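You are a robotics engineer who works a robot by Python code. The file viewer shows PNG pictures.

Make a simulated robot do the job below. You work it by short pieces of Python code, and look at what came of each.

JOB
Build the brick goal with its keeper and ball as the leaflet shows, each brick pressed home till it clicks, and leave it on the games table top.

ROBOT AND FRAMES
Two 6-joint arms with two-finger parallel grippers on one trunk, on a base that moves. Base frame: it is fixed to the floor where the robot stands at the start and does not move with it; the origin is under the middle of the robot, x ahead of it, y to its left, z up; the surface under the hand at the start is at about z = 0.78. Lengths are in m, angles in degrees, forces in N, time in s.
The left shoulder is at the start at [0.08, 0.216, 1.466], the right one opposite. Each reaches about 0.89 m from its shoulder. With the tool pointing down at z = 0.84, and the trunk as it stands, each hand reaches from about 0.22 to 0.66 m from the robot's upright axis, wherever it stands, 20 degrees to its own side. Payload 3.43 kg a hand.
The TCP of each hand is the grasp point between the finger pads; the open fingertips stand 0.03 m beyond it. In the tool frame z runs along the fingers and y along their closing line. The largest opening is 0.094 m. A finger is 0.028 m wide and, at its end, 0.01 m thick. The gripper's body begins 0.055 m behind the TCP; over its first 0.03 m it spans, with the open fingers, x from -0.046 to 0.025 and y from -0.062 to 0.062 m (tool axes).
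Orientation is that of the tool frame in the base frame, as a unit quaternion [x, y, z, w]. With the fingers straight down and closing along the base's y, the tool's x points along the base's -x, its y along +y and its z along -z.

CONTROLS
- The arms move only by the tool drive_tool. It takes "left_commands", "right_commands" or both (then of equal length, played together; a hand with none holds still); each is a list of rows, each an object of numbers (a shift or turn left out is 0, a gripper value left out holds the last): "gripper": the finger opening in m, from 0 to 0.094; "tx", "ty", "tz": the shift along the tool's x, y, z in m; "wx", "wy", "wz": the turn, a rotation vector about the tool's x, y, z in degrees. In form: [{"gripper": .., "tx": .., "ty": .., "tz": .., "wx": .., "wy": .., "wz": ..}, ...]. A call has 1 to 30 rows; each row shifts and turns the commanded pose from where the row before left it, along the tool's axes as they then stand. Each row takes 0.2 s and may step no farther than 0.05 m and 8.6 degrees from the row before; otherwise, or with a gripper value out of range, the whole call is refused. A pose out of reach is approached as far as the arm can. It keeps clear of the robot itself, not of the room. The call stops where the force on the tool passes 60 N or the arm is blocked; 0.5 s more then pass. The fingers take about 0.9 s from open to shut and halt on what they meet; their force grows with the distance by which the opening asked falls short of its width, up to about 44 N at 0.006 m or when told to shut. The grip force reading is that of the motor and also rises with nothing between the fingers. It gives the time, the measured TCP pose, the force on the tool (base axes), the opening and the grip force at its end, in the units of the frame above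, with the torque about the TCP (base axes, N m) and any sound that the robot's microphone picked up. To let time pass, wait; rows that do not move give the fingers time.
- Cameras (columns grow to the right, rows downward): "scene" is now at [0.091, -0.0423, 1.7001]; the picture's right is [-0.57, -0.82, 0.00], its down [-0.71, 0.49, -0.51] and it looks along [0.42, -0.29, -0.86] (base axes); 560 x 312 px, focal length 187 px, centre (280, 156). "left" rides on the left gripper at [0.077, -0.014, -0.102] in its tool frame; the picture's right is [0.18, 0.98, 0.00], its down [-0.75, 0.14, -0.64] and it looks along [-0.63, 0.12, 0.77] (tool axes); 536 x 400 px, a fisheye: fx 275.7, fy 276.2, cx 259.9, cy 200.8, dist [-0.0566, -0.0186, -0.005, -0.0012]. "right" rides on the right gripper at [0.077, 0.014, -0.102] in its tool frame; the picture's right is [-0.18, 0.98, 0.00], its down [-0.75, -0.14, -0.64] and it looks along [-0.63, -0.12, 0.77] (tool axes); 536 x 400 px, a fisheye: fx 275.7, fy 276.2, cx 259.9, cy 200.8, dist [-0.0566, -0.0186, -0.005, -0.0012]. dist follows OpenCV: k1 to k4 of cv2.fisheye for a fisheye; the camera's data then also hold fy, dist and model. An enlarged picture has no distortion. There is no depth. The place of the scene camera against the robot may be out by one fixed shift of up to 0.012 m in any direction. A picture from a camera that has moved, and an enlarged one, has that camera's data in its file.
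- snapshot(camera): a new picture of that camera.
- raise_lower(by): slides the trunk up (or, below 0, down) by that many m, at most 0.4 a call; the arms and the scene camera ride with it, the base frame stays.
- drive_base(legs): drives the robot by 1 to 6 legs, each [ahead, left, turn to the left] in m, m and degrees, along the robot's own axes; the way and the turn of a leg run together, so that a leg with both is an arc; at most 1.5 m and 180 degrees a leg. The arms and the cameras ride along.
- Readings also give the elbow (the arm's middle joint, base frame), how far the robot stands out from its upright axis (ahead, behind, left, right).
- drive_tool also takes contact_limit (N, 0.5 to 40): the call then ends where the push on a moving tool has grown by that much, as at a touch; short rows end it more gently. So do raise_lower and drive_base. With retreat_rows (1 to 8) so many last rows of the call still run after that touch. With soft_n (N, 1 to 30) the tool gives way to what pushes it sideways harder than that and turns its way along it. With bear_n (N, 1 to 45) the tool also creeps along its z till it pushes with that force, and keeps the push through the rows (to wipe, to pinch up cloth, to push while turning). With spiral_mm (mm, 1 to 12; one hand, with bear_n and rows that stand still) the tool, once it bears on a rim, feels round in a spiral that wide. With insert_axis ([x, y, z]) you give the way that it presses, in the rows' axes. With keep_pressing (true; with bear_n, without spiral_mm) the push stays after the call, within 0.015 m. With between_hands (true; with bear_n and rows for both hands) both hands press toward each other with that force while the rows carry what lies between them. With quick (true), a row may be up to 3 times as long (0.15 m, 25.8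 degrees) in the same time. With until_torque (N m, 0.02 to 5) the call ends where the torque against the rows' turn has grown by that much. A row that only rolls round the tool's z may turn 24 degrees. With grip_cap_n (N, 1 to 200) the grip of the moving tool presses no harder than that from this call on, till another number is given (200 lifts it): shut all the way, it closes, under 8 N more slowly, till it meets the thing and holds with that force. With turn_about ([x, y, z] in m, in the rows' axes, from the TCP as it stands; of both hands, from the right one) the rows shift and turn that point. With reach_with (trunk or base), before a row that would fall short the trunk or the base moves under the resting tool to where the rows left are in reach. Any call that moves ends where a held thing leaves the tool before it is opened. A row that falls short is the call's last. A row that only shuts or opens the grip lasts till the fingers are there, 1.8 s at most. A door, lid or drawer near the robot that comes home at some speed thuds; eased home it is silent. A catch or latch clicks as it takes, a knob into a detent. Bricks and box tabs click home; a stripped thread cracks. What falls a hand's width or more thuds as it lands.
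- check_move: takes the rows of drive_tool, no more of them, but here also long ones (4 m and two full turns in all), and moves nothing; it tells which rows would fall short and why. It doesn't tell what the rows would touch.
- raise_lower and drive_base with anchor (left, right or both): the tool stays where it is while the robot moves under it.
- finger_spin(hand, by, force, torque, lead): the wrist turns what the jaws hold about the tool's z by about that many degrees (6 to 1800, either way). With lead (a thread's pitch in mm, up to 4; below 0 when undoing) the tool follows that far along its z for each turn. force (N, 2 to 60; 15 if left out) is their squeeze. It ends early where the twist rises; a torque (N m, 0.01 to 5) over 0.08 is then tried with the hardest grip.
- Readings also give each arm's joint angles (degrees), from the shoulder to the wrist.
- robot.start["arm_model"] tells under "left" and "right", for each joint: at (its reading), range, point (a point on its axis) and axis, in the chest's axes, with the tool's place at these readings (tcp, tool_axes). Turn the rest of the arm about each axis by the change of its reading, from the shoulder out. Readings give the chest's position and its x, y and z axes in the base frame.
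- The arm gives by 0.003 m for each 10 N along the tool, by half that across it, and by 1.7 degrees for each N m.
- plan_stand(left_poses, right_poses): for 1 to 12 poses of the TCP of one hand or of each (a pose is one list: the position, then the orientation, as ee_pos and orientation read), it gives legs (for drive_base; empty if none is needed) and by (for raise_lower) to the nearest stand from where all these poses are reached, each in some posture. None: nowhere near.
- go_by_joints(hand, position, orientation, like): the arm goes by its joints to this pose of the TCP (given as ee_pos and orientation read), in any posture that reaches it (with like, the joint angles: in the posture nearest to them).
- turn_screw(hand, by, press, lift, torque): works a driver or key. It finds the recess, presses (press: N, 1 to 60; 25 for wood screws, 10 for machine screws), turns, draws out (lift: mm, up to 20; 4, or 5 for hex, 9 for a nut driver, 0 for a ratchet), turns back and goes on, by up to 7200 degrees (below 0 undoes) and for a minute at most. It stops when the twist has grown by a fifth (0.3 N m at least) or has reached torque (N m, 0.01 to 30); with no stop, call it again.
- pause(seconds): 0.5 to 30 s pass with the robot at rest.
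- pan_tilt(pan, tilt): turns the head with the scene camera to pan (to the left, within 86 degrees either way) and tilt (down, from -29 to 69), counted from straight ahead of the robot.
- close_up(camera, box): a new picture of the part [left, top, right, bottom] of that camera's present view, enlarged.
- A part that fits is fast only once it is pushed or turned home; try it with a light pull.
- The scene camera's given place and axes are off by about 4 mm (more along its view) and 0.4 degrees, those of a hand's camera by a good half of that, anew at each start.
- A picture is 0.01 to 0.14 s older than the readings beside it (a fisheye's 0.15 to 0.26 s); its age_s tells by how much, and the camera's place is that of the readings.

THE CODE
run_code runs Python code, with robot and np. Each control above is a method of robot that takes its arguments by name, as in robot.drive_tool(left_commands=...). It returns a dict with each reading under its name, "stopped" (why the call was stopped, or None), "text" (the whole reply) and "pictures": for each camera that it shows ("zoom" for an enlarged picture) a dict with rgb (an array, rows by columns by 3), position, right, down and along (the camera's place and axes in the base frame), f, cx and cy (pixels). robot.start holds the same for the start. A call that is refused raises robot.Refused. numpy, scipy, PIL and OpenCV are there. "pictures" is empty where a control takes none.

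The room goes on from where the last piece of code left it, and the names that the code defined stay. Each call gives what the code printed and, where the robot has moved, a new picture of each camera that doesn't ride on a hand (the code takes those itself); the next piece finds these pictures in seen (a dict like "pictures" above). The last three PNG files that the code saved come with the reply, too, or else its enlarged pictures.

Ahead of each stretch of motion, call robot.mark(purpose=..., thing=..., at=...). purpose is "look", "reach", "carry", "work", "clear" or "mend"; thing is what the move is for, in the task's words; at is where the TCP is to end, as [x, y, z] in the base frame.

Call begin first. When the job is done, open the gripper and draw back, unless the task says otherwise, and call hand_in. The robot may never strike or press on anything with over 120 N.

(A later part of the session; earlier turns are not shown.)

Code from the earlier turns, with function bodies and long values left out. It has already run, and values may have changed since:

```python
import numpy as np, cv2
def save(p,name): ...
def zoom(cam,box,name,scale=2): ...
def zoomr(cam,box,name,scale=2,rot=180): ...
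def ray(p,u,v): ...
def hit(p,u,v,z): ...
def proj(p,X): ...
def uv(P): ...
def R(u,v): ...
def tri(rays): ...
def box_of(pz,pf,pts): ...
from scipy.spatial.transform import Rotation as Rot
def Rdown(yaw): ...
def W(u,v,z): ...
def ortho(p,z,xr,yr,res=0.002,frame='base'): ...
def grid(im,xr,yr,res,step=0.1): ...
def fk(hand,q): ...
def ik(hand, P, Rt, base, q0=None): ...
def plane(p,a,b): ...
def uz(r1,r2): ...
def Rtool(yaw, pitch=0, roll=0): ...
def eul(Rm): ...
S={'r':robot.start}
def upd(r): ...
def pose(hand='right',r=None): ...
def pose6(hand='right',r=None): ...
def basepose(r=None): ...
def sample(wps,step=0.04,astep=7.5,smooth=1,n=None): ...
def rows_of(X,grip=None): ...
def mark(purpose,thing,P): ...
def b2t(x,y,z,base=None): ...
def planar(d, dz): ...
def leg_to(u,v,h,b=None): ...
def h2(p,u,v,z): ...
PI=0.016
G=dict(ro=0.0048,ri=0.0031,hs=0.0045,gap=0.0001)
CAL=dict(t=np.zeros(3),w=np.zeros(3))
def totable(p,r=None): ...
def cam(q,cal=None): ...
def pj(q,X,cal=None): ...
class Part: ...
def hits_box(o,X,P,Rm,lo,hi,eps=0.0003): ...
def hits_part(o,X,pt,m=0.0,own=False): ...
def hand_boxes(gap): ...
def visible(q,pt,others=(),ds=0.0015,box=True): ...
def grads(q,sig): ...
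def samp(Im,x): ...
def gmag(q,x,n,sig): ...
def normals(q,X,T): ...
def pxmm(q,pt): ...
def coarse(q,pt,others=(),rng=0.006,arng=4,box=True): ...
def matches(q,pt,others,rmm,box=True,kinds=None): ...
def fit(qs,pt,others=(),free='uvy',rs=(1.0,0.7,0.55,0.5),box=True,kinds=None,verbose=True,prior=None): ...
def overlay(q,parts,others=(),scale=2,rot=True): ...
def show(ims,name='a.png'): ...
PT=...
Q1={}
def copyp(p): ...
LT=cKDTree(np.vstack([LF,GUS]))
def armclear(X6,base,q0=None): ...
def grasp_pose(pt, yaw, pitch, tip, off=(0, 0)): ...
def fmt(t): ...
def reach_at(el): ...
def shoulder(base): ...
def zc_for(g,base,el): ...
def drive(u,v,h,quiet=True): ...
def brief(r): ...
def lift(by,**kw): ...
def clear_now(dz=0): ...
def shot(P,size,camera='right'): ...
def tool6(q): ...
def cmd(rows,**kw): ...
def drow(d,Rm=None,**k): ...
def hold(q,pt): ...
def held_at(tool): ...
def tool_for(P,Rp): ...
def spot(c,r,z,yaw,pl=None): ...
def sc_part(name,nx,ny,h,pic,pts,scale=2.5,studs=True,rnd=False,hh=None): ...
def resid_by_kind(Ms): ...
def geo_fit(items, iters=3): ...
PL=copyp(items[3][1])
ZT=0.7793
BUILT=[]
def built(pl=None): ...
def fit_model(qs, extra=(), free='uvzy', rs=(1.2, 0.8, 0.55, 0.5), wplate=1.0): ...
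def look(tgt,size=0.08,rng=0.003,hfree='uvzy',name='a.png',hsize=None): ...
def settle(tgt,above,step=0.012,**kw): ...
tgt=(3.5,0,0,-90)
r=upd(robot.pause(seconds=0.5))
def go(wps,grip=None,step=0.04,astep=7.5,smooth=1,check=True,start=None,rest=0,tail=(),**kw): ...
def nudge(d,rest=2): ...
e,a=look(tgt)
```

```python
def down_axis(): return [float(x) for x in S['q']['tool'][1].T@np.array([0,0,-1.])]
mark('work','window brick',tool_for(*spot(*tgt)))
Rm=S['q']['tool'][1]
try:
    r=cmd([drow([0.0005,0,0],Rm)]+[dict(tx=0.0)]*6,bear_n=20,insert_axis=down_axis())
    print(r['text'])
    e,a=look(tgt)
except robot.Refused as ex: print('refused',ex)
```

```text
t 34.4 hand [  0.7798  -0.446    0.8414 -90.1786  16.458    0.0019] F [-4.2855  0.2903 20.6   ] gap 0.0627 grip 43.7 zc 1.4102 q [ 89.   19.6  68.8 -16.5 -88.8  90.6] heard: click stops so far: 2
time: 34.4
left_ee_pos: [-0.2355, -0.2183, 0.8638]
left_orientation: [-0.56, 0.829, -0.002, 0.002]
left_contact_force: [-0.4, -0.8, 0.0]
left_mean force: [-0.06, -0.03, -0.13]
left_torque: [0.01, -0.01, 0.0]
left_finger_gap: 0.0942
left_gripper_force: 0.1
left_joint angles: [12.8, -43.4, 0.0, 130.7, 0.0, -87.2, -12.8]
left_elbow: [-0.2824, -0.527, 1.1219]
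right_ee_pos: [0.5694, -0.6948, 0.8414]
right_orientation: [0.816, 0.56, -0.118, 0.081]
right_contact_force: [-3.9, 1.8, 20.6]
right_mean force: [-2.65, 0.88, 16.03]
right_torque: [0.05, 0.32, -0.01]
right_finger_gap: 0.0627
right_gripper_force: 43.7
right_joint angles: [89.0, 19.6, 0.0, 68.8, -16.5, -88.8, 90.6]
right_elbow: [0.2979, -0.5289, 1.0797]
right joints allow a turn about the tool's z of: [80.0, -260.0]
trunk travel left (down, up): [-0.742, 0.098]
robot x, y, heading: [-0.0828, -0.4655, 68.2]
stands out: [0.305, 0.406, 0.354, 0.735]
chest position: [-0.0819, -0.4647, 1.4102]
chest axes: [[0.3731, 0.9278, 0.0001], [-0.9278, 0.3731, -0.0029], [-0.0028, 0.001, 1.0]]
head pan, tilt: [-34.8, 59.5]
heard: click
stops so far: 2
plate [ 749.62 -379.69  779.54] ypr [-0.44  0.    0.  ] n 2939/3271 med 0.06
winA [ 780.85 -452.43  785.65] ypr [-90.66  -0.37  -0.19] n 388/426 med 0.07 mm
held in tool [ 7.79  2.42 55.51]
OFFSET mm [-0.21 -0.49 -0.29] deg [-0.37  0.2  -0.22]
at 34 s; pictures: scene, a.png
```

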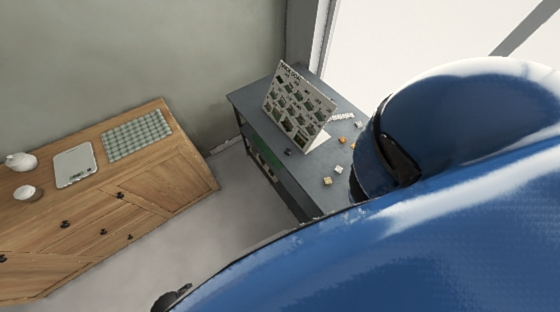

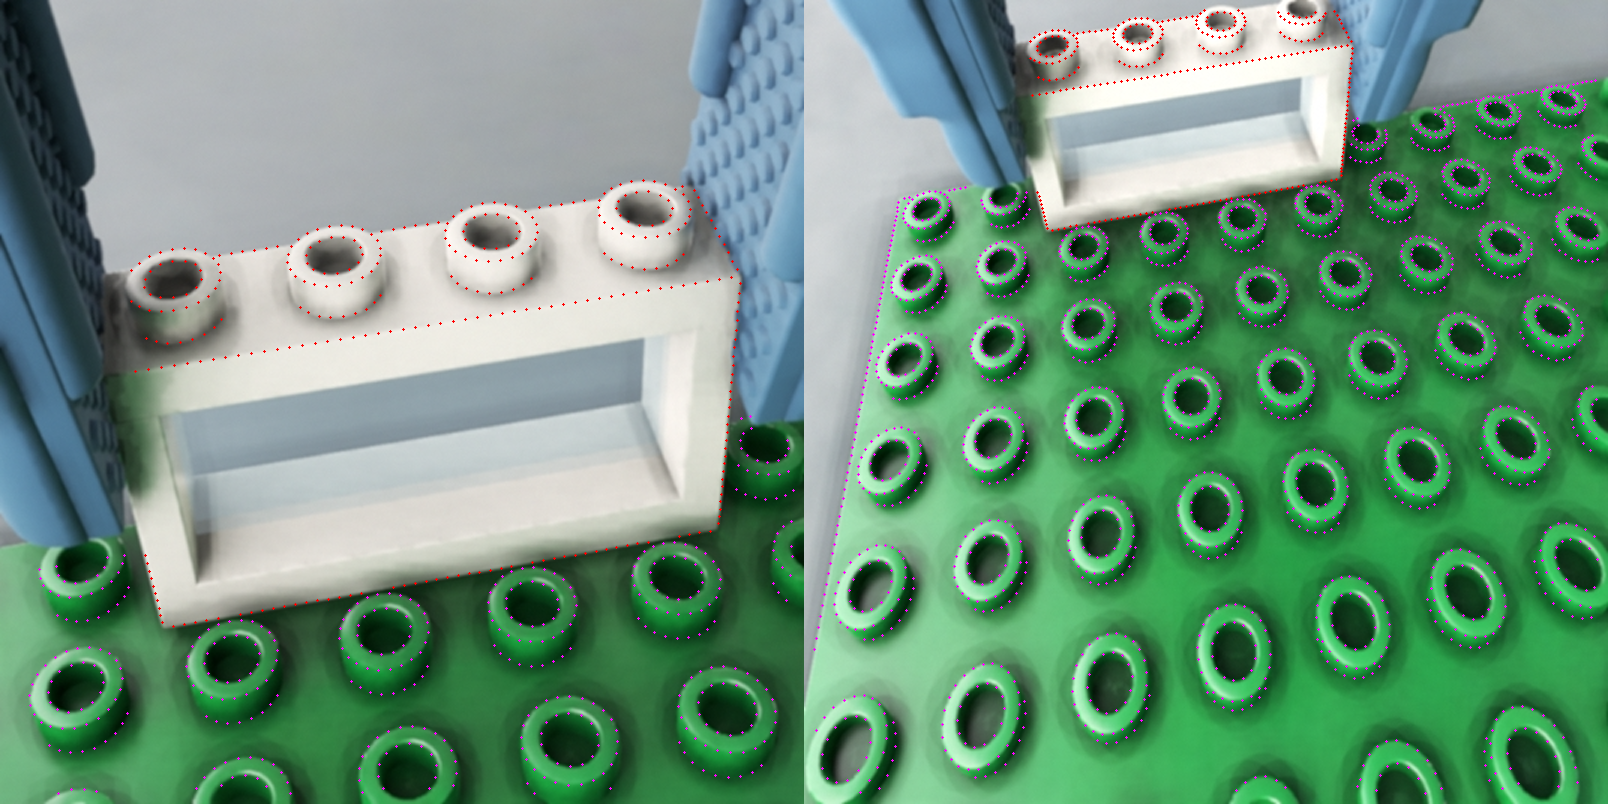

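```python
def onz(pt,q,z):
    o=cam(q)[0]; t=(z+pt.h-o[2])/(pt.P[2]+pt.h-o[2]); pt.P=o+(pt.P+[0,0,pt.h]-o)*t-[0,0,pt.h]
for n in ('winB','w6','blk3','bar'):
    onz(PT[n],Q1[n],0.7793); coarse(Q1[n],PT[n],rng=0.002,arng=1); fit(Q1[n],PT[n])
BUILT.append((copyp(S['held']),)+tgt)
g=grasp_pose(PT['winB'],92.3,0,0.026)
for v in (-0.05,0.0,0.05,0.10):
    base=[0.094,v,89.6]
    for el in (18,25,32):
        zc=zc_for(g,base,el); print(v,el,round(zc,3),fmt(armclear(g,base+[zc])))
mark('clear','window brick',pose6()+[0,0,0.05,0,0,0])
r=cmd([dict(gripper=0.076)])
```

```text
winB [852.94 226.24 779.3 ] ypr [2.24 0.   0.  ] n 474/556 med 0.08 mm
w6 [778.57 290.09 779.3 ] ypr [6.69 0.   0.  ] n 393/448 med 0.11 mm
blk3 [922.01 167.54 779.3 ] ypr [13.18  0.    0.  ] n 363/452 med 0.14 mm
bar [869.95  50.4  779.3 ] ypr [-24.37   0.     0.  ] n 1420/1954 med 0.18 mm
-0.05 18 1.405 q [ 70.  49.  18.  -0. -67. -72.] err 0.0000 {'fore': 0.061, 'upper': 0.18, 'wrist': 0.164, 'hand': 0.085}
-0.05 25 1.399 q [ 70.  47.  25.  -0. -71. -72.] err 0.0000 {'fore': 0.049, 'upper': 0.17, 'wrist': 0.164, 'hand': 0.085}
-0.05 32 1.388 q [ 70.  44.  32.  -0. -76. -72.] err 0.0000 {'fore': 0.036, 'upper': 0.159, 'wrist': 0.164, 'hand': 0.085}
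0.0 18 1.428 q [ 74.  47.  18.  -0. -65. -77.] err 0.0000 {'fore': 0.066, 'upper': 0.19, 'wrist': 0.164, 'hand': 0.085}
0.0 25 1.422 q [ 74.  44.  25.  -0. -69. -77.] err 0.0000 {'fore': 0.054, 'upper': 0.179, 'wrist': 0.164, 'hand': 0.085}
0.0 32 1.412 q [ 74.  42.  32.  -0. -74. -77.] err 0.0000 {'fore': 0.041, 'upper': 0.169, 'wrist': 0.164, 'hand': 0.085}
0.05 18 1.443 q [ 79.  46.  18.  -0. -63. -82.] err 0.0000 {'fore': 0.069, 'upper': 0.196, 'wrist': 0.164, 'hand': 0.085}
0.05 25 1.438 q [ 79.  43.  25.  -0. -67. -82.] err 0.0000 {'fore': 0.057, 'upper': 0.186, 'wrist': 0.164, 'hand': 0.085}
0.05 32 1.428 q [ 79.  40.  32.  -0. -72. -82.] err 0.0000 {'fore': 0.045, 'upper': 0.176, 'wrist': 0.164, 'hand': 0.085}
0.1 18 1.452 q [ 85.  45.  18.  -0. -62. -87.] err 0.0000 {'fore': 0.07, 'upper': 0.2, 'wrist': 0.164, 'hand': 0.085}
0.1 25 1.447 q [ 85.  42.  25.  -0. -67. -87.] err 0.0000 {'fore': 0.059, 'upper': 0.19, 'wrist': 0.164, 'hand': 0.085}
0.1 32 1.437 q [ 85.  39.  32.  -0. -71. -87.] err 0.0000 {'fore': 0.047, 'upper': 0.18, 'wrist': 0.164, 'hand': 0.085}
  t 36.0 hand [  0.7833  -0.4455   0.8401 -90.1786  16.458    0.0019] F [-0.3958 -0.3652 -0.2   ] gap 0.0767 grip 0.2 zc 1.4097 q [ 89.   19.7  69.1 -16.5 -89.   90.6] stops so far: 2
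at 36 s; pictures: scene
```

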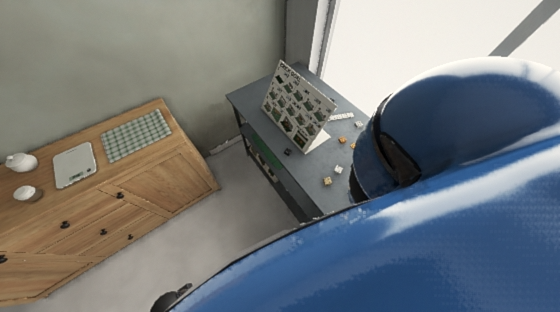

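```python
CAL['t']=np.array([0,-0.0024,0])
_shot2=shot
MT=np.array([0.0763,0.0147,-0.102])
def rel_pose(g,base_from,base_to):
    # the pose that has the same place against the trunk at base_to as g has at base_from
    dh=base_to[2]-base_from[2]; Rz=Rot.from_euler('z',dh,degrees=True).as_matrix()
    c0=np.array([base_from[0],base_from[1],base_from[3]]); c1=np.array([base_to[0],base_to[1],base_to[3]])
    return np.r_[Rz@(g[:3]-c0)+c1,g[3]+dh,g[4],g[5]]
g=grasp_pose(PT['winB'],-87.8,0,0.026); base=[0.094,0.0,89.6]; zc=zc_for(g,base,19); print(zc,fmt(armclear(g,base+[zc])))
lift(zc+0.06-basepose()[3])
mark('reach','second window brick',g)
pre=rel_pose(g,base+[zc],basepose()); print(pre)
go([pre],grip=0.034)
drive(*base)
b=basepose(); print(clear_now(),clear_now(g[2]-pose6()[2]))
pt=PT['winB']; q=shot(pt.P+[0,0,0.03],0.09); p2=copyp(pt); coarse(q,p2,rng=0.005,arng=2); fit(q,p2); fit(q,p2,free='uvzy')
show([overlay(q,[p2],scale=2)],'a.png'); print(tool6(q))
```

```text
1.4273961599242597 q [ 74.  47.  19.  -0. -65. 103.] err 0.0000 {'fore': 0.064, 'upper': 0.188, 'wrist': 0.164, 'hand': 0.093}
  t 37.6 hand [  0.784   -0.4435   0.9179 -90.1786  16.458    0.0019] F [-0.3873  0.1732  0.1   ] gap 0.0767 grip 0.0 zc 1.4875 q [ 89.   19.6  69.2 -16.5 -89.1  90.6] stops so far: 2
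[  0.8539  -0.2459   0.8954 -88.4067   0.       0.    ]
  t 39.8 hand [  0.8527  -0.2475   0.8969 -88.2244   0.1598   0.0269] F [-0.1732 -0.3873 -0.3   ] gap 0.0337 grip 0.0 zc 1.4875 q [ 74.5  43.9  24.7  -0.2 -68.8 102.8] stops so far: 2
drive: stopped None base [ 0.0952  0.002  89.438   1.4868] hand [  0.8519   0.2245   0.8982 -87.9047   0.0932  -0.0667]
(np.float64(0.11196756842533358), array([ 0.001 , -0.0011, -0.0015])) (np.float64(0.05368138760695101), array([ 0.001 , -0.0011, -0.0015]))
winB [852.68 222.48 779.3 ] ypr [2.72 0.   0.  ] n 465/556 med 0.11 mm
winB [852.78 223.17 781.04] ypr [2.48 0.   0.  ] n 455/556 med 0.07 mm
[  0.8526   0.2245   0.8983 -87.7634   0.1255  -0.0626]
at 44 s; pictures: scene, a.png
```

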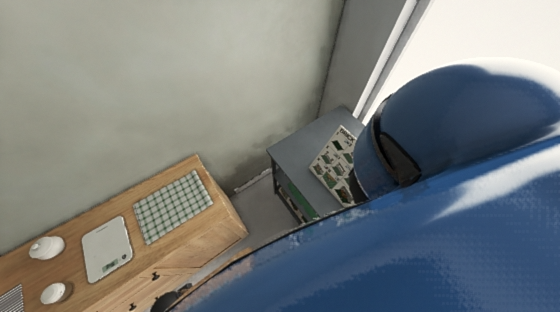

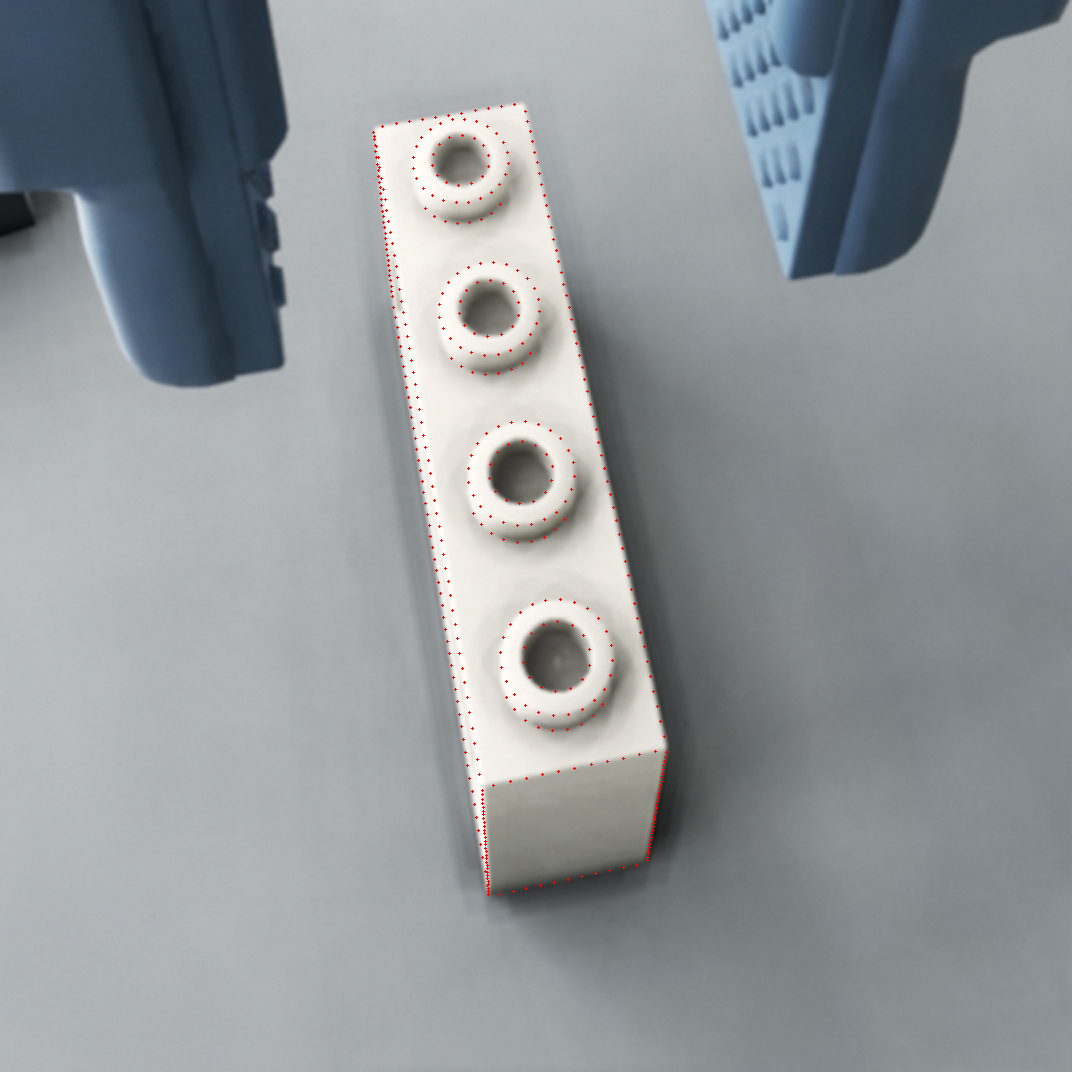

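```python
PT['winB']=p2; t6=tool6(q); g=grasp_pose(p2,p2.ypr()[0]-90,0,0.026); d=g[:3]-t6[:3]; print(d)
lift(d[2]+0.004); print(clear_now())
Rm=q['tool'][1]
r=cmd([drow([d[0],d[1],-0.004],Rm,wz=float(-(g[3]-t6[3]))),dict(gripper=0.0)]); print(clear_now())
q=shot(p2.P+[0,0,0.03],0.08); p2=copyp(p2); coarse(q,p2,rng=0.003,arng=1); fit(q,p2,free='uvzy'); p3_=copyp(p2); fit(q,p3_,free='uvzrpy')
show([overlay(q,[p2],scale=2)],'a.png'); print(tool6(q)); hold(q,p2)
```

```text
[ 0.0002 -0.0013 -0.0612]
  t 45.2 hand [  0.852    0.2254   0.841  -87.9045   0.1864  -0.1334] F [-0.5962 -0.1206  0.5   ] gap 0.0337 grip 0.0 zc 1.4290 q [ 74.5  43.8  25.1  -0.2 -69.1 102.8] stops so far: 2
(np.float64(0.058248843384509905), array([ 0.0005,  0.0001, -0.0016]))
  t 46.1 hand [  0.8512   0.2234   0.8367 -87.9045   0.1864  -0.1334] F [-0.8136 -0.9529  0.7   ] gap 0.0143 grip 44.0 zc 1.4295 q [ 74.6  44.9  22.1  -0.2 -67.2 102.7] stops so far: 2
(np.float64(0.06013512069040572), array([ 0.0009,  0.0004, -0.0007]))
winB [852.11 224.83 780.21] ypr [2.9 0.  0. ] n 295/369 med 0.09 mm
winB [852.02 224.6  780.2 ] ypr [ 2.95  0.22 -0.32] n 287/369 med 0.07 mm
[  0.852    0.2251   0.8366 -87.7263   0.2219  -0.1052]
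held in tool [-0.1   0.17 56.41]
at 46 s; pictures: scene, a.png
```

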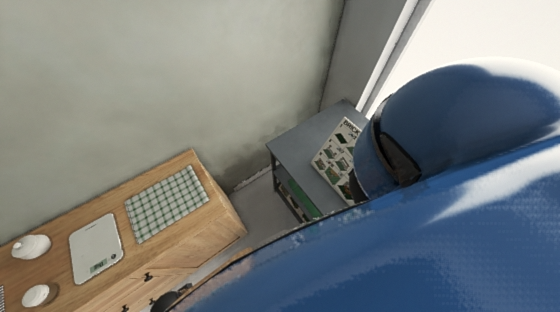

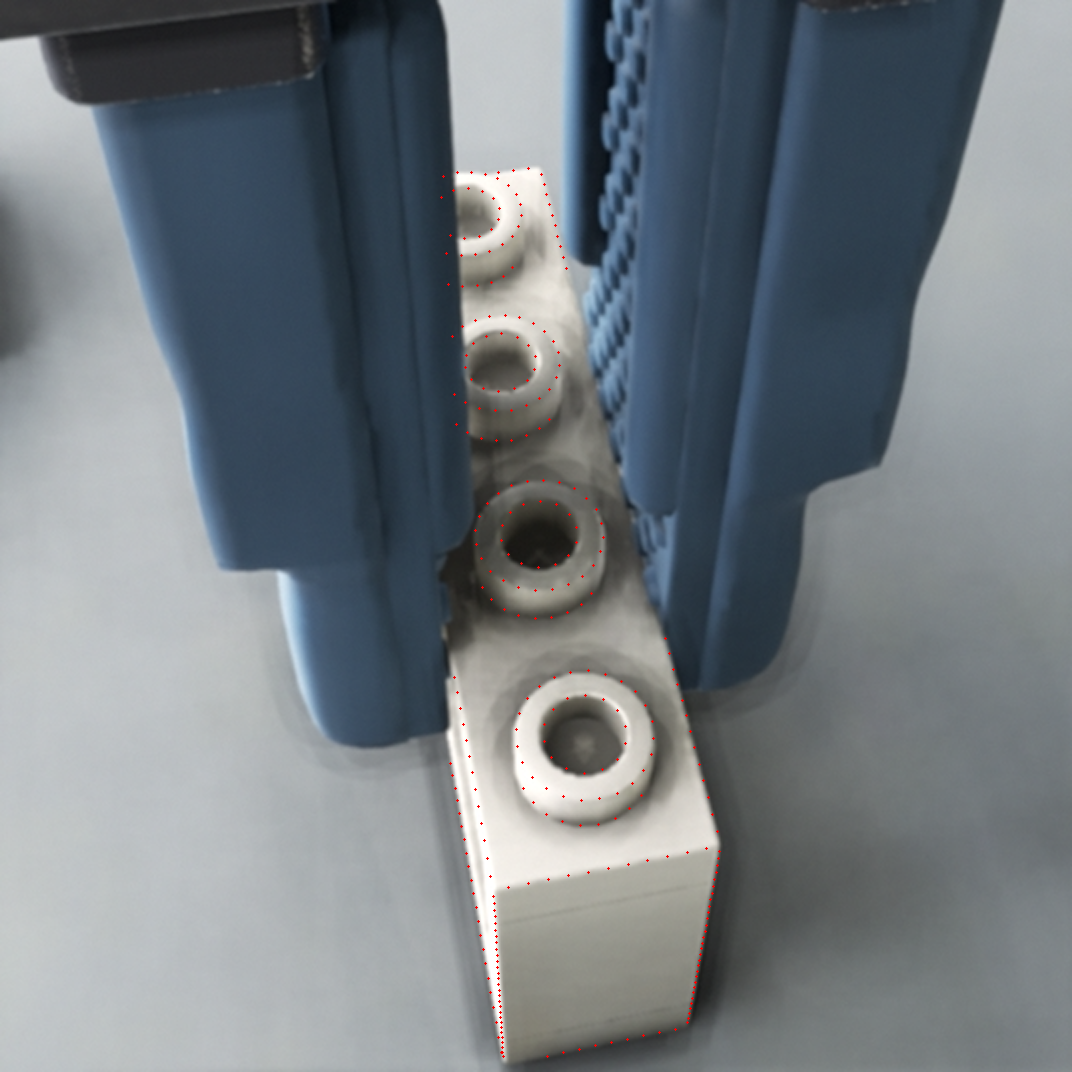

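```python
def bp(q,u,v,x,scale=2):
    o,Rc=cam(q); uu=536-u/scale; vv=536-v/scale; d=Rc@np.array([(uu-q['cx'])/q['f'],(vv-q['cy'])/q['f'],1]); P,Rm=q['tool']; o=Rm.T@(o-P); d=Rm.T@d; return (o+d*(x-o[0])/d[0])*1000
for pt_ in [(690,688),(778,660),(803,495),(880,465),(915,290),(1000,0),(448,735),(320,725),(278,570),(222,567),(185,400),(95,105),(50,60)]: print(pt_,bp(q,*pt_,0.014).round(1),bp(q,*pt_,0.008).round(1))
tgt=(7.5,0,0,90); tg=tool_for(*spot(*tgt)); print(tg)
mark('carry','second window brick',tg)
lift(0.04)
drive(0.095,-0.44,89.6)
hov=tg+[-0.005,0,0.010,0,0,0]
go([hov+[-0.002,0.05,0.022,0,0,0],hov],rest=2)
e,a=look(tgt,rng=0.004)
```

```text
(690, 688) [ 14.  -10.9  30.3] [  8.  -13.1  43. ]
(778, 660) [ 14.  -17.8  28.1] [  8.  -20.7  40.6]
(803, 495) [ 14.  -17.2   3.8] [  8. -20.  14.]
(880, 465) [ 14.  -22.3   1.5] [  8.  -25.6  11.5]
(915, 290) [ 14.  -21.7 -17.5] [  8.  -24.9  -9.4]
(1000, 0) [ 14.  -22.4 -40.5] [  8.  -25.7 -34.6]
(448, 735) [14.   8.5 31.1] [ 8.   8.1 43.9]
(320, 725) [14.  18.  25.6] [ 8.  18.5 37.9]
(278, 570) [14.  18.5  2.4] [ 8.  19.1 12.5]
(222, 567) [14.  21.9  0.9] [ 8.  22.8 10.8]
(185, 400) [ 14.   21.5 -17.6] [ 8.  22.3 -9.4]
(95, 105) [ 14.   22.  -41.4] [  8.   22.9 -35.6]
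(50, 60) [ 14.   23.4 -44.6] [  8.   24.5 -39.1]
[ 0.7167 -0.4515  0.8424 -1.0717  0.2219 -0.1052]
  t 47.2 hand [  0.8524   0.2255   0.8752 -87.8114   0.1194  -0.2266] F [-0.5877  0.4178 -0.6   ] gap 0.0143 grip 44.2 zc 1.4691 q [ 74.6  45.1  21.7  -0.2 -67.  102.7] stops so far: 2
drive: stopped None base [ 0.0936 -0.4332 89.4306  1.4691] hand [  0.8506  -0.2131   0.8765 -87.8115   0.0931  -0.0667]
  t 54.0 hand [ 0.7132 -0.4496  0.8507 -1.0008  0.0435 -0.225 ] F [-0.1512 -0.1648  0.    ] gap 0.0143 grip 43.6 zc 1.4691 q [102.8  10.4  74.8  -0.1 -85.1 -12.4] stops so far: 2
plate [ 749.07 -379.55  779.62] ypr [0.03 0.   0.  ] n 1524/1788 med 0.08
winB [ 712.21 -448.83  794.83] ypr [89.11  0.09  0.17] n 309/374 med 0.07 mm
held in tool [ 0.05  0.11 56.29]
OFFSET mm [-4.9   2.74  8.81] deg [-0.09  0.17 -0.93]
at 54 s; pictures: scene, a.png
```

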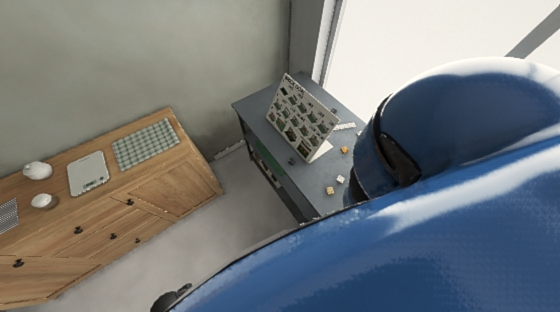

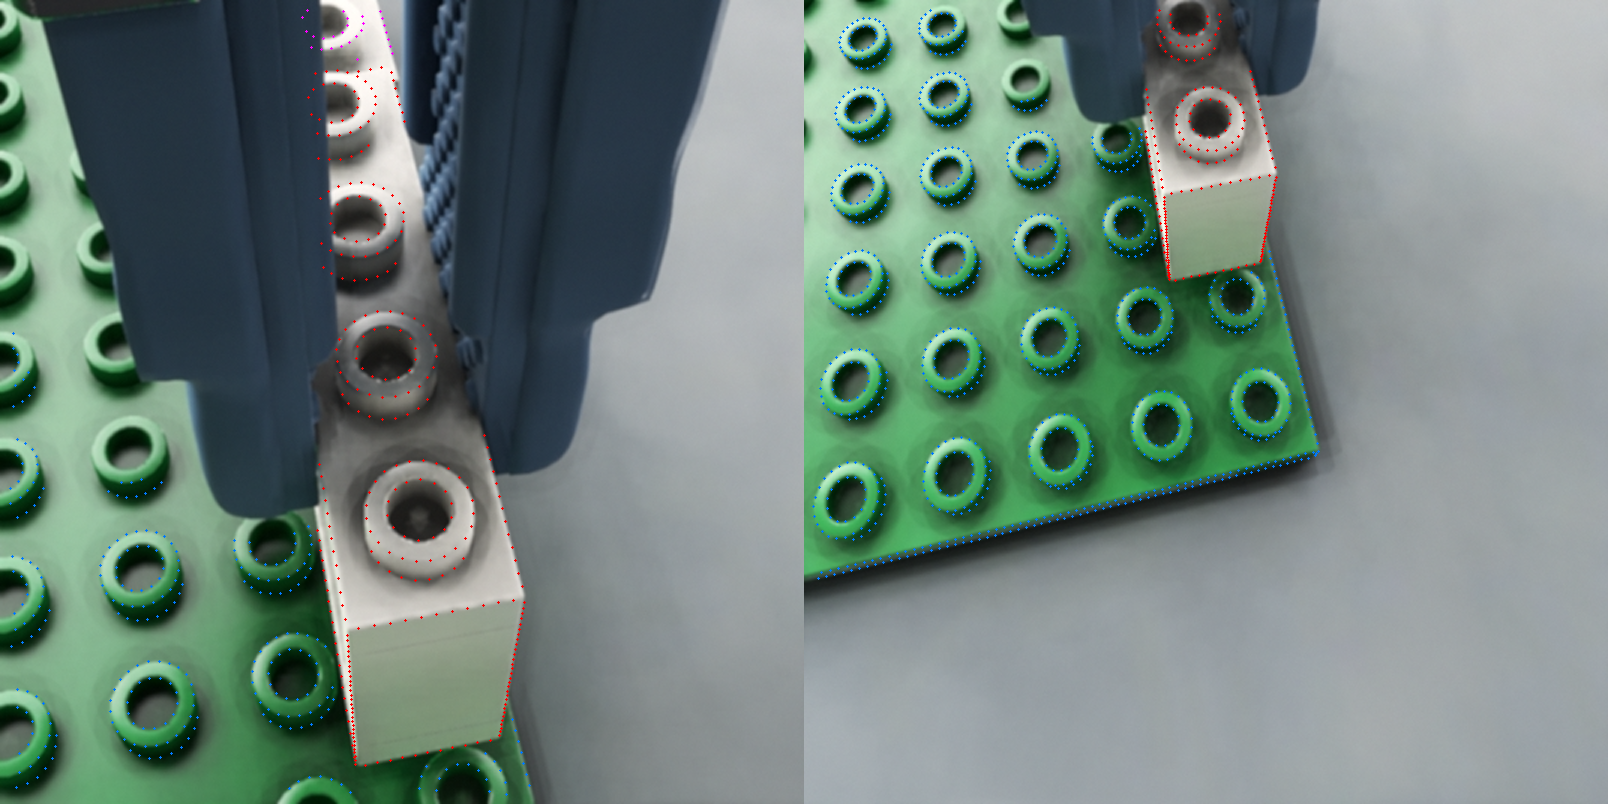

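```python
def settle(tgt,above,step=0.012,bias=(0,0),rest=2,**kw):
    P,Rp=spot(*tgt); X=tool_for(P+[bias[0],bias[1],above],Rp); t6=tool6(S['q']); X[3]=t6[3]+(X[3]-t6[3]+180)%360-180
    return go([X],start=t6,step=step,rest=rest,**kw)
settle(tgt,0.0052,bias=(-0.0004,0))
e,a=look(tgt)
```

```text
t 55.0 hand [ 0.7175 -0.4532  0.8461 -0.1914  0.021  -0.1127] F [-0.2004  0.2446 -1.3   ] gap 0.0143 grip 43.6 zc 1.4691 q [103.   11.3  72.9  -0.1 -84.1 -13.2] stops so far: 2
plate [ 750.84 -380.33  779.98] ypr [-0.52  0.    0.  ] n 1467/1704 med 0.09
winB [ 717.09 -452.8   791.22] ypr [89.51 -0.    0.17] n 306/377 med 0.07 mm
held in tool [ 0.04  0.08 56.28]
OFFSET mm [-1.1  -0.76  4.84] deg [0.01 0.17 0.03]
at 55 s; pictures: scene, a.png
```

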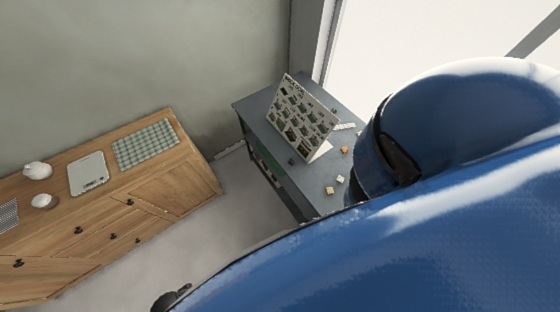

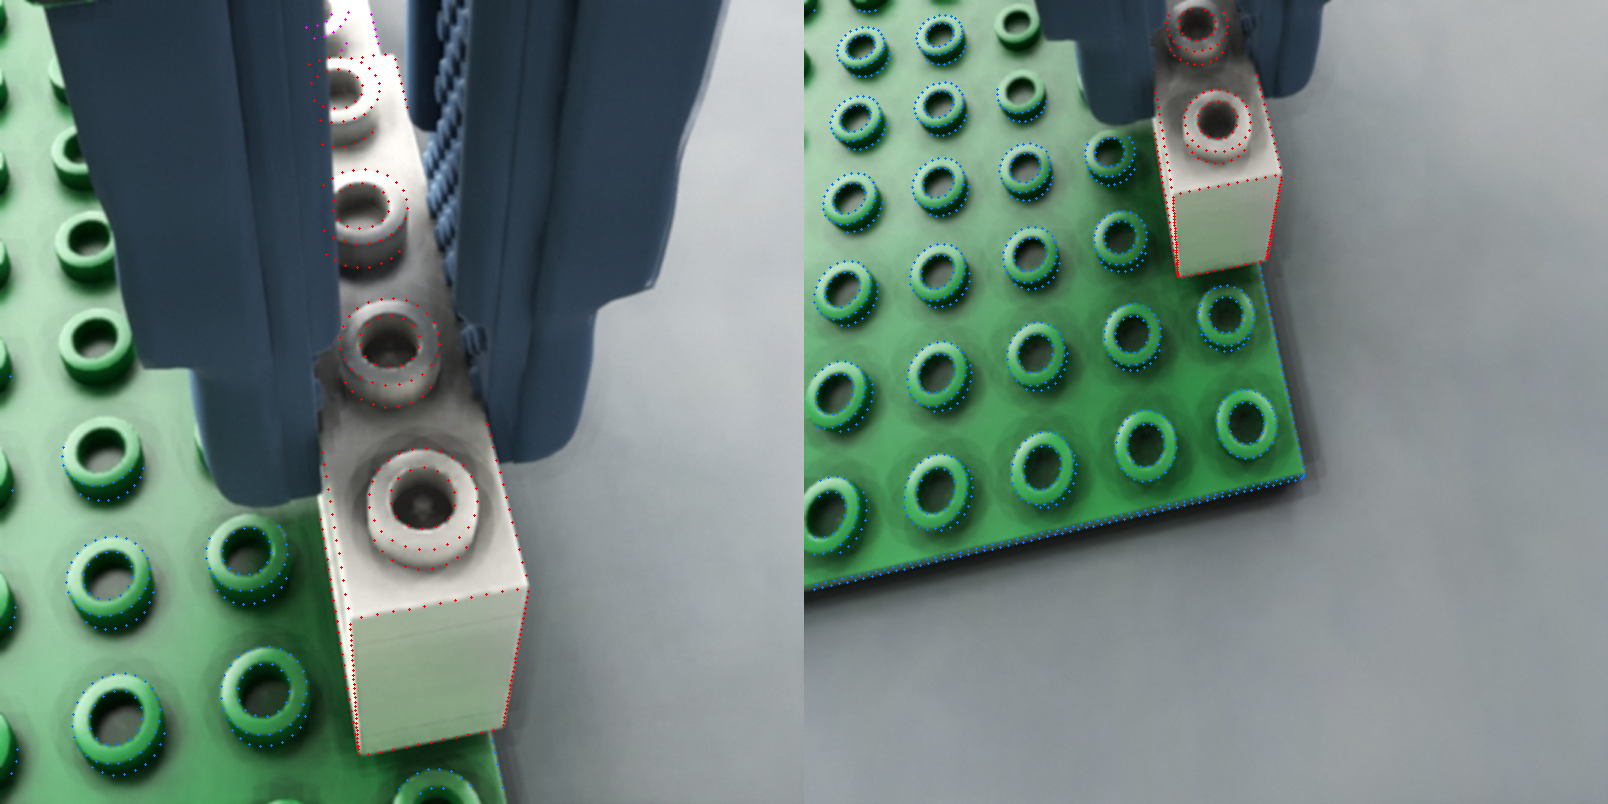

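```python
def press(e,n=20,rows=6,k=0.8,**kw):
    Rm=S['q']['tool'][1]
    r=cmd([drow([-k*e[0],-k*e[1],0],Rm)]+[dict(tx=0.0)]*rows,bear_n=n,insert_axis=down_axis(),**kw)
    return r
mark('work','second window brick',tool_for(*spot(*tgt)))
r=press(e)
e,a=look(tgt)
```

```text
t 56.6 hand [ 0.7174 -0.4533  0.8452 -0.304   0.359  -0.0494] F [-3.8269 -0.0698 20.6   ] gap 0.0143 grip 44.2 zc 1.4696 q [103.   11.7  71.9  -0.1 -83.4 -13.3] stops so far: 2
plate [ 750.91 -378.87  778.99] ypr [-0.32  0.    0.  ] n 1451/1682 med 0.09
winB [ 717.66 -451.26  789.76] ypr [89.75 -0.   -0.11] n 308/374 med 0.06 mm
held in tool [ 0.07  0.13 56.12]
OFFSET mm [-0.84 -0.58  4.36] deg [ 0.   -0.11  0.07]
at 57 s; pictures: scene, a.png
```

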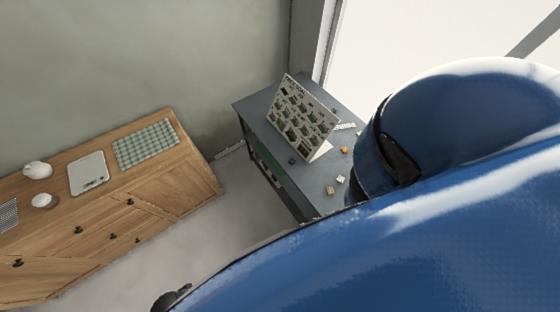

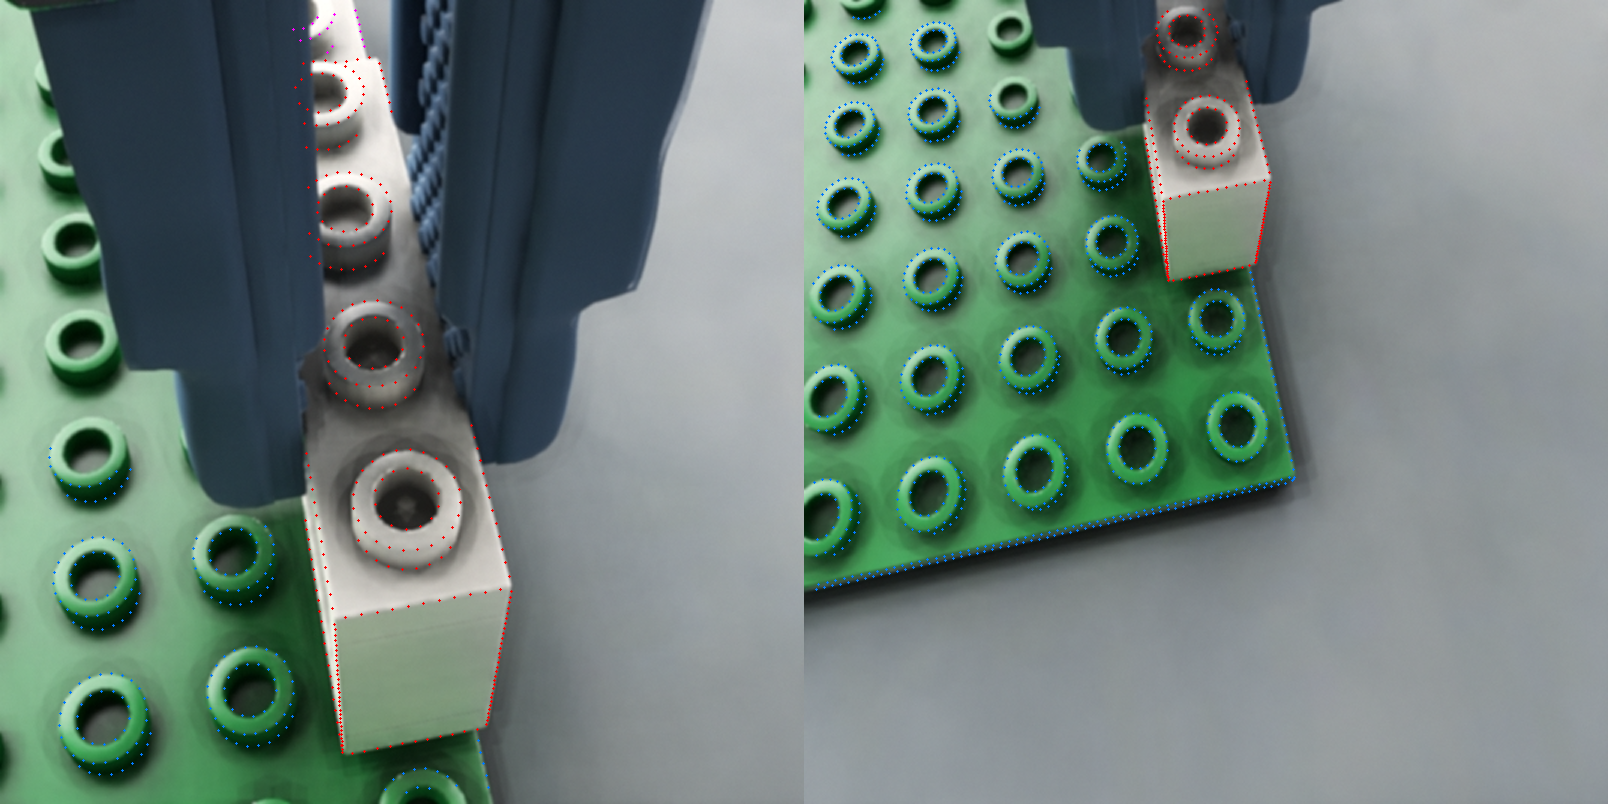

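```python
r=cmd([dict(tx=0.0)]*3,bear_n=20,insert_axis=down_axis(),spiral_mm=2)
e,a=look(tgt)
```

```text
t 62.5 hand [ 0.7164 -0.4519  0.8417 -0.6628  0.2681 -0.1823] F [ 1.206  -0.0747  2.4   ] gap 0.0143 grip 43.9 zc 1.4697 q [102.9  11.   72.5  -0.1 -83.  -12.9] the right tool went since the first touch: [-0.0003, 0.0015, -0.0042] heard: click stops so far: 2 stopped in row 3 (right hand): it sank and bears again, or is held from two sides; the commanded pose is now the measured one
plate [ 749.29 -380.35  780.55] ypr [-0.47  0.    0.  ] n 1475/1709 med 0.10
winB [ 716.82 -452.05  786.69] ypr [89.46 -0.1  -0.02] n 310/373 med 0.08 mm
held in tool [-0.01  0.09 56.34]
OFFSET mm [ 0.12  0.03 -0.26] deg [ 0.1  -0.02 -0.07]
at 62 s; pictures: scene, a.png
```

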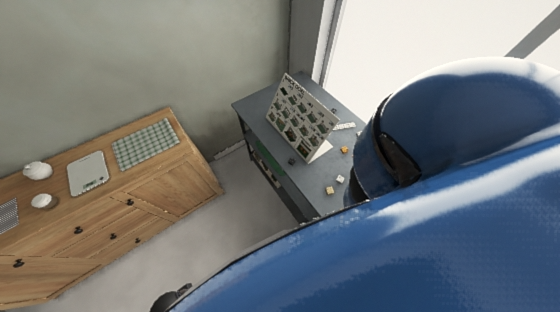

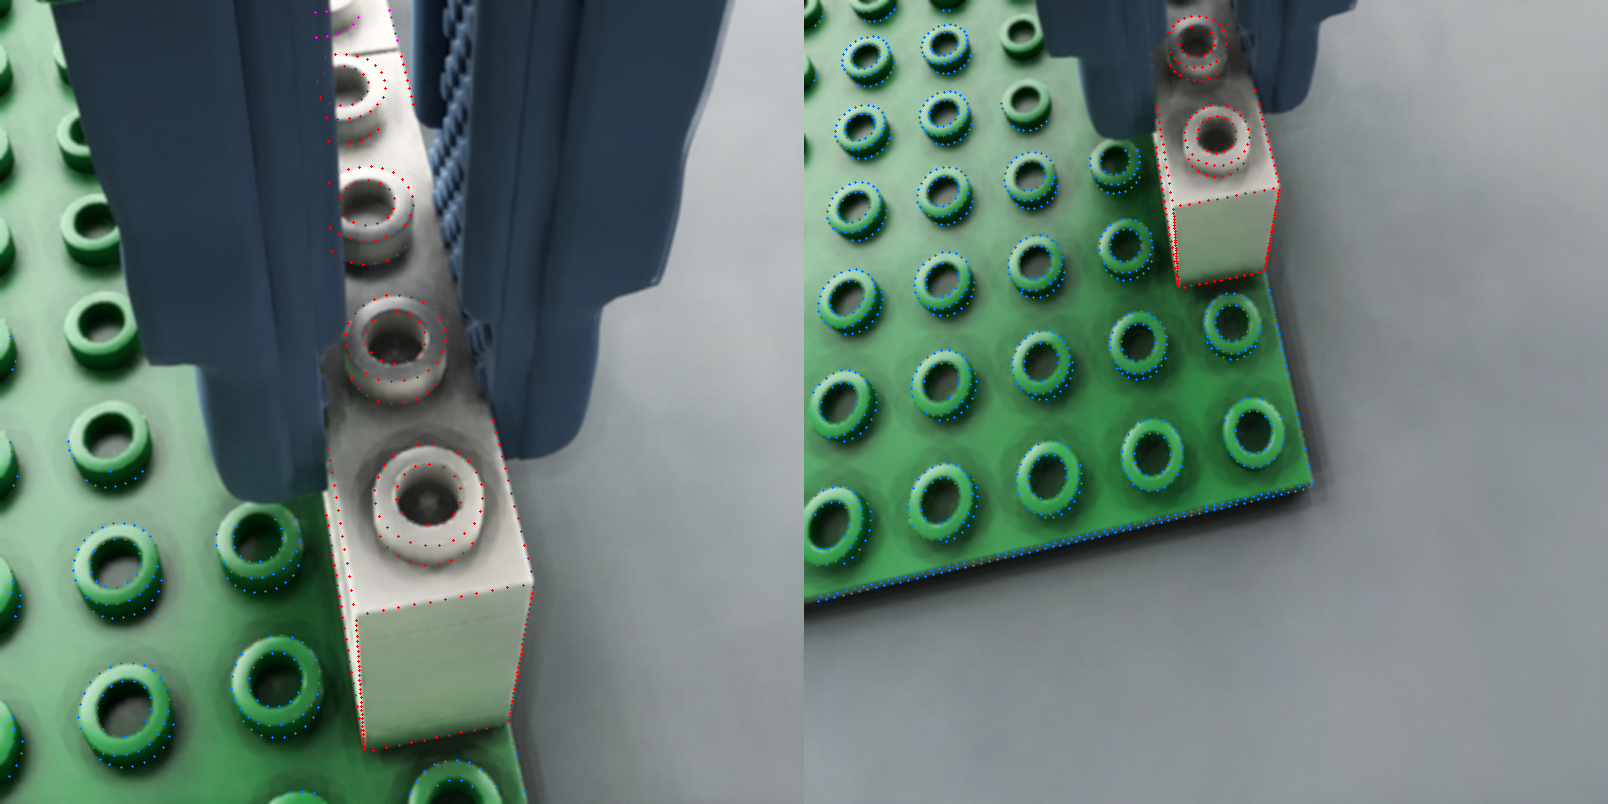

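```python
BUILT.append((copyp(S['held']),)+tgt)
for n in ('winA','winB'): PT.pop(n)
def boxpts(lo,hi,d=0.004):
    ax=[np.linspace(a,b,max(2,int(np.ceil((b-a)/d))+1)) for a,b in zip(lo,hi)]; g=np.stack(np.meshgrid(*ax,indexing='ij'),-1).reshape(-1,3)
    return g[(np.isclose(g,lo)|np.isclose(g,hi)).any(1)]
def hand_pts(gap):
    B=[boxpts(np.array([-0.046,-0.064,-0.085]),np.array([0.025,0.064,-0.055]),0.008),boxpts(np.array([0.058,-0.005,-0.125]),np.array([0.1,0.035,-0.082]),0.01)]
    for sg in (1,-1):
        for z0,z1,t in ((0.002,0.0305,0.0107),(-0.055,0.002,0.0152)):
            ys=sorted([sg*(gap/2),sg*(gap/2+t)]); B.append(boxpts(np.array([-0.014,ys[0],z0]),np.array([0.014,ys[1],z1])))
    return np.vstack(B)
def sdf(X,pt):
    a,b=pt.half; top=pt.h+(G['hs'] if pt.studs else 0); L=(X-pt.P)@pt.R
    def bx(c,hf):
        d=np.abs(L-c)-hf; return np.linalg.norm(np.maximum(d,0),axis=1)+np.minimum(d.max(1),0)
    d=bx([0,0,pt.h/2],[a,b,pt.h/2])
    if pt.studs: d=np.minimum(d,bx([0,0,top/2],[a-0.0031,b-0.0031,top/2]))
    return d
def path_clear(X,gap,held=False,ignore=(),skip=0):
    obs=[p for p in list(PT.values())+built()+[PL] if p.name not in ignore]; pts=hand_pts(gap)
    if held:
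        h=S['held']; a,b=h.half; pts=np.vstack([pts,boxpts(np.array([-a,-b,0]),np.array([a,b,h.h]))@S['H'][1].T+S['H'][0]])
    s=np.arange(len(X)); t=np.linspace(0,len(X)-1,(len(X)-1)*4+1); D=np.stack([np.interp(t,s,X[:,k]) for k in range(6)],1); best={}
    for x in D:
        if np.linalg.norm(x[:3]-X[0,:3])<skip: continue
        Wp=pts@Rtool(*x[3:6]).T+x[:3]
        for p in obs:
            if np.linalg.norm(p.P[:2]-x[:2])<0.25: best[p.name]=min(best.get(p.name,1),sdf(Wp,p).min())
        best['table']=min(best.get('table',1),Wp[:,2].min()-ZT); best['leaflet']=min(best.get('leaflet',1),LT.query(Wp[::3])[0].min())
    return sorted([(round(float(v)*1000,1),k) for k,v in best.items()])[:4]
def up(X,dz): X=np.array(X,float); X[2]+=dz; return X
def atz(X,z): X=np.array(X,float); X[2]=z; return X
def plan(wps,gap,held=False,ignore=(),skip=0,step=0.04,astep=7.5,smooth=1,start=None):
    X=sample([pose6() if start is None else start]+list(wps),step,astep,smooth); c=path_clear(X,gap,held,ignore,skip); print('  rows',len(X)-1,'clear',c); return c[0][0]
def release(gap,thing):
    mark('clear',thing,up(pose6(),0.03)); S['pre']=[dict(gripper=gap)]
def run(wps,gap,held=False,ignore=(),skip=0,need=3.0,step=0.04,astep=7.5,smooth=1,start=None,rest=2,grip=None,tail=(),**kw):
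    c=plan(wps,gap,held,ignore,skip,step,astep,smooth,start)
    if c<need: raise RuntimeError('too close')
    X=sample([pose6() if start is None else start]+list(wps),step,astep,smooth); rows=S.get('pre',[])+rows_of(X,grip)+[dict(tx=0.0)]*rest+list(tail)
    n=int(np.ceil(len(rows)/30)); m=int(np.ceil(len(rows)/n))
    for k in range(0,len(rows),m):
        t=robot.check_move(right_commands=rows[k:k+m])['text']
        if 'every row is in reach' not in t: raise RuntimeError(t)
        S['pre']=[]
        r=cmd(rows[k:k+m],**kw)
        if r['stopped']: break
    return r
def see(name,size=None,rng=0.005,arng=4,out='a.png'):
    pt=copyp(PT[name]); q=shot(pt.P+[0,0,pt.h*0.6],size or max(0.06,max(pt.nx,pt.ny)*PI*1.25)); onz(pt,q,ZT)
    coarse(q,pt,rng=rng,arng=0 if pt.rnd else arng); fit(q,pt,free='uv' if pt.rnd else 'uvy',verbose=False); fit(q,pt,free='uvz' if pt.rnd else 'uvzy'); PT[name]=pt; S['q']=q
    show([overlay(q,[pt],scale=1.3)],out); return pt
def near90(a,ref,per=90): return ref+(a-ref+per/2)%per-per/2
def grab(name,pitch,tip,per=90,yoff=0,off=(0,0),out='b.png',step=0.02,size=None,yaw=None):
    pt=PT[name]; t6=tool6(S['q']); yaw=near90(pt.ypr()[0]+yoff,t6[3],per) if yaw is None else yaw; g=grasp_pose(pt,yaw,pitch,tip,off)
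    mid=g.copy(); mid[2]=(g[2]+t6[2])/2+0.004
    r=run([mid,g] if t6[2]-g[2]>0.012 else [g],S['r']['right_finger_gap'],start=t6,step=step,rest=0,tail=[dict(gripper=0.0),dict(tx=0.0)],need=0.3)
    return held_look(name,out,size)
def held_look(name,out='b.png',size=None):
    pt=PT[name]; q=shot(pt.P+[0,0,pt.h*0.6],size or max(0.06,max(pt.nx,pt.ny)*PI*1.25)); p2=copyp(pt); coarse(q,p2,rng=0.003,arng=0 if pt.rnd else 1); fit(q,p2,free='uvz' if pt.rnd else 'uvzy')
    show([overlay(q,[p2],scale=1.3)],out); hold(q,p2); PT.pop(name); S['q']=q; print('  tool',tool6(q)); return p2
g=grasp_pose(PT['blk'],-109.5,0,0.0075)
release(0.046,'second window brick')
p=pose6()
run([up(p,0.035)],0.030,rest=0,grip=lambda i,n:0.046,ignore=('winB',)) if False else None
S['pre']=[dict(gripper=0.026)]
mark('reach','black brick',g)
run([up(p,0.03),up(g,0.03+0.058)],0.046,rest=0,ignore=('winB',),grip=lambda i,n:0.046 if i>=2 else None)
lift(-0.058)
see('blk')
```

```text
rows 18 clear [(20.0, 'plate'), (22.6, 'winA'), (31.7, 'table'), (67.1, 'blk')]
  t 67.0 hand [   0.7287   -0.2406    0.9012 -109.5576    0.3602   -0.04  ] F [0.1868 0.0713 0.3   ] gap 0.0462 grip 0.1 zc 1.4700 q [ 74.2  12.8  80.9  -0.2 -94.  124.9] stops so far: 2
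  t 68.3 hand [   0.7295   -0.2394    0.845  -109.4535    0.2079   -0.0962] F [-0.1953 -0.6098  0.5   ] gap 0.0462 grip 0.1 zc 1.4152 q [ 74.2  12.9  80.1  -0.1 -93.2 124.7] stops so far: 2
blk [ 726.43 -241.53  778.27] ypr [-20.31   0.     0.  ] n 358/402 med 0.09 mm
at 68 s; pictures: scene, a.png
```

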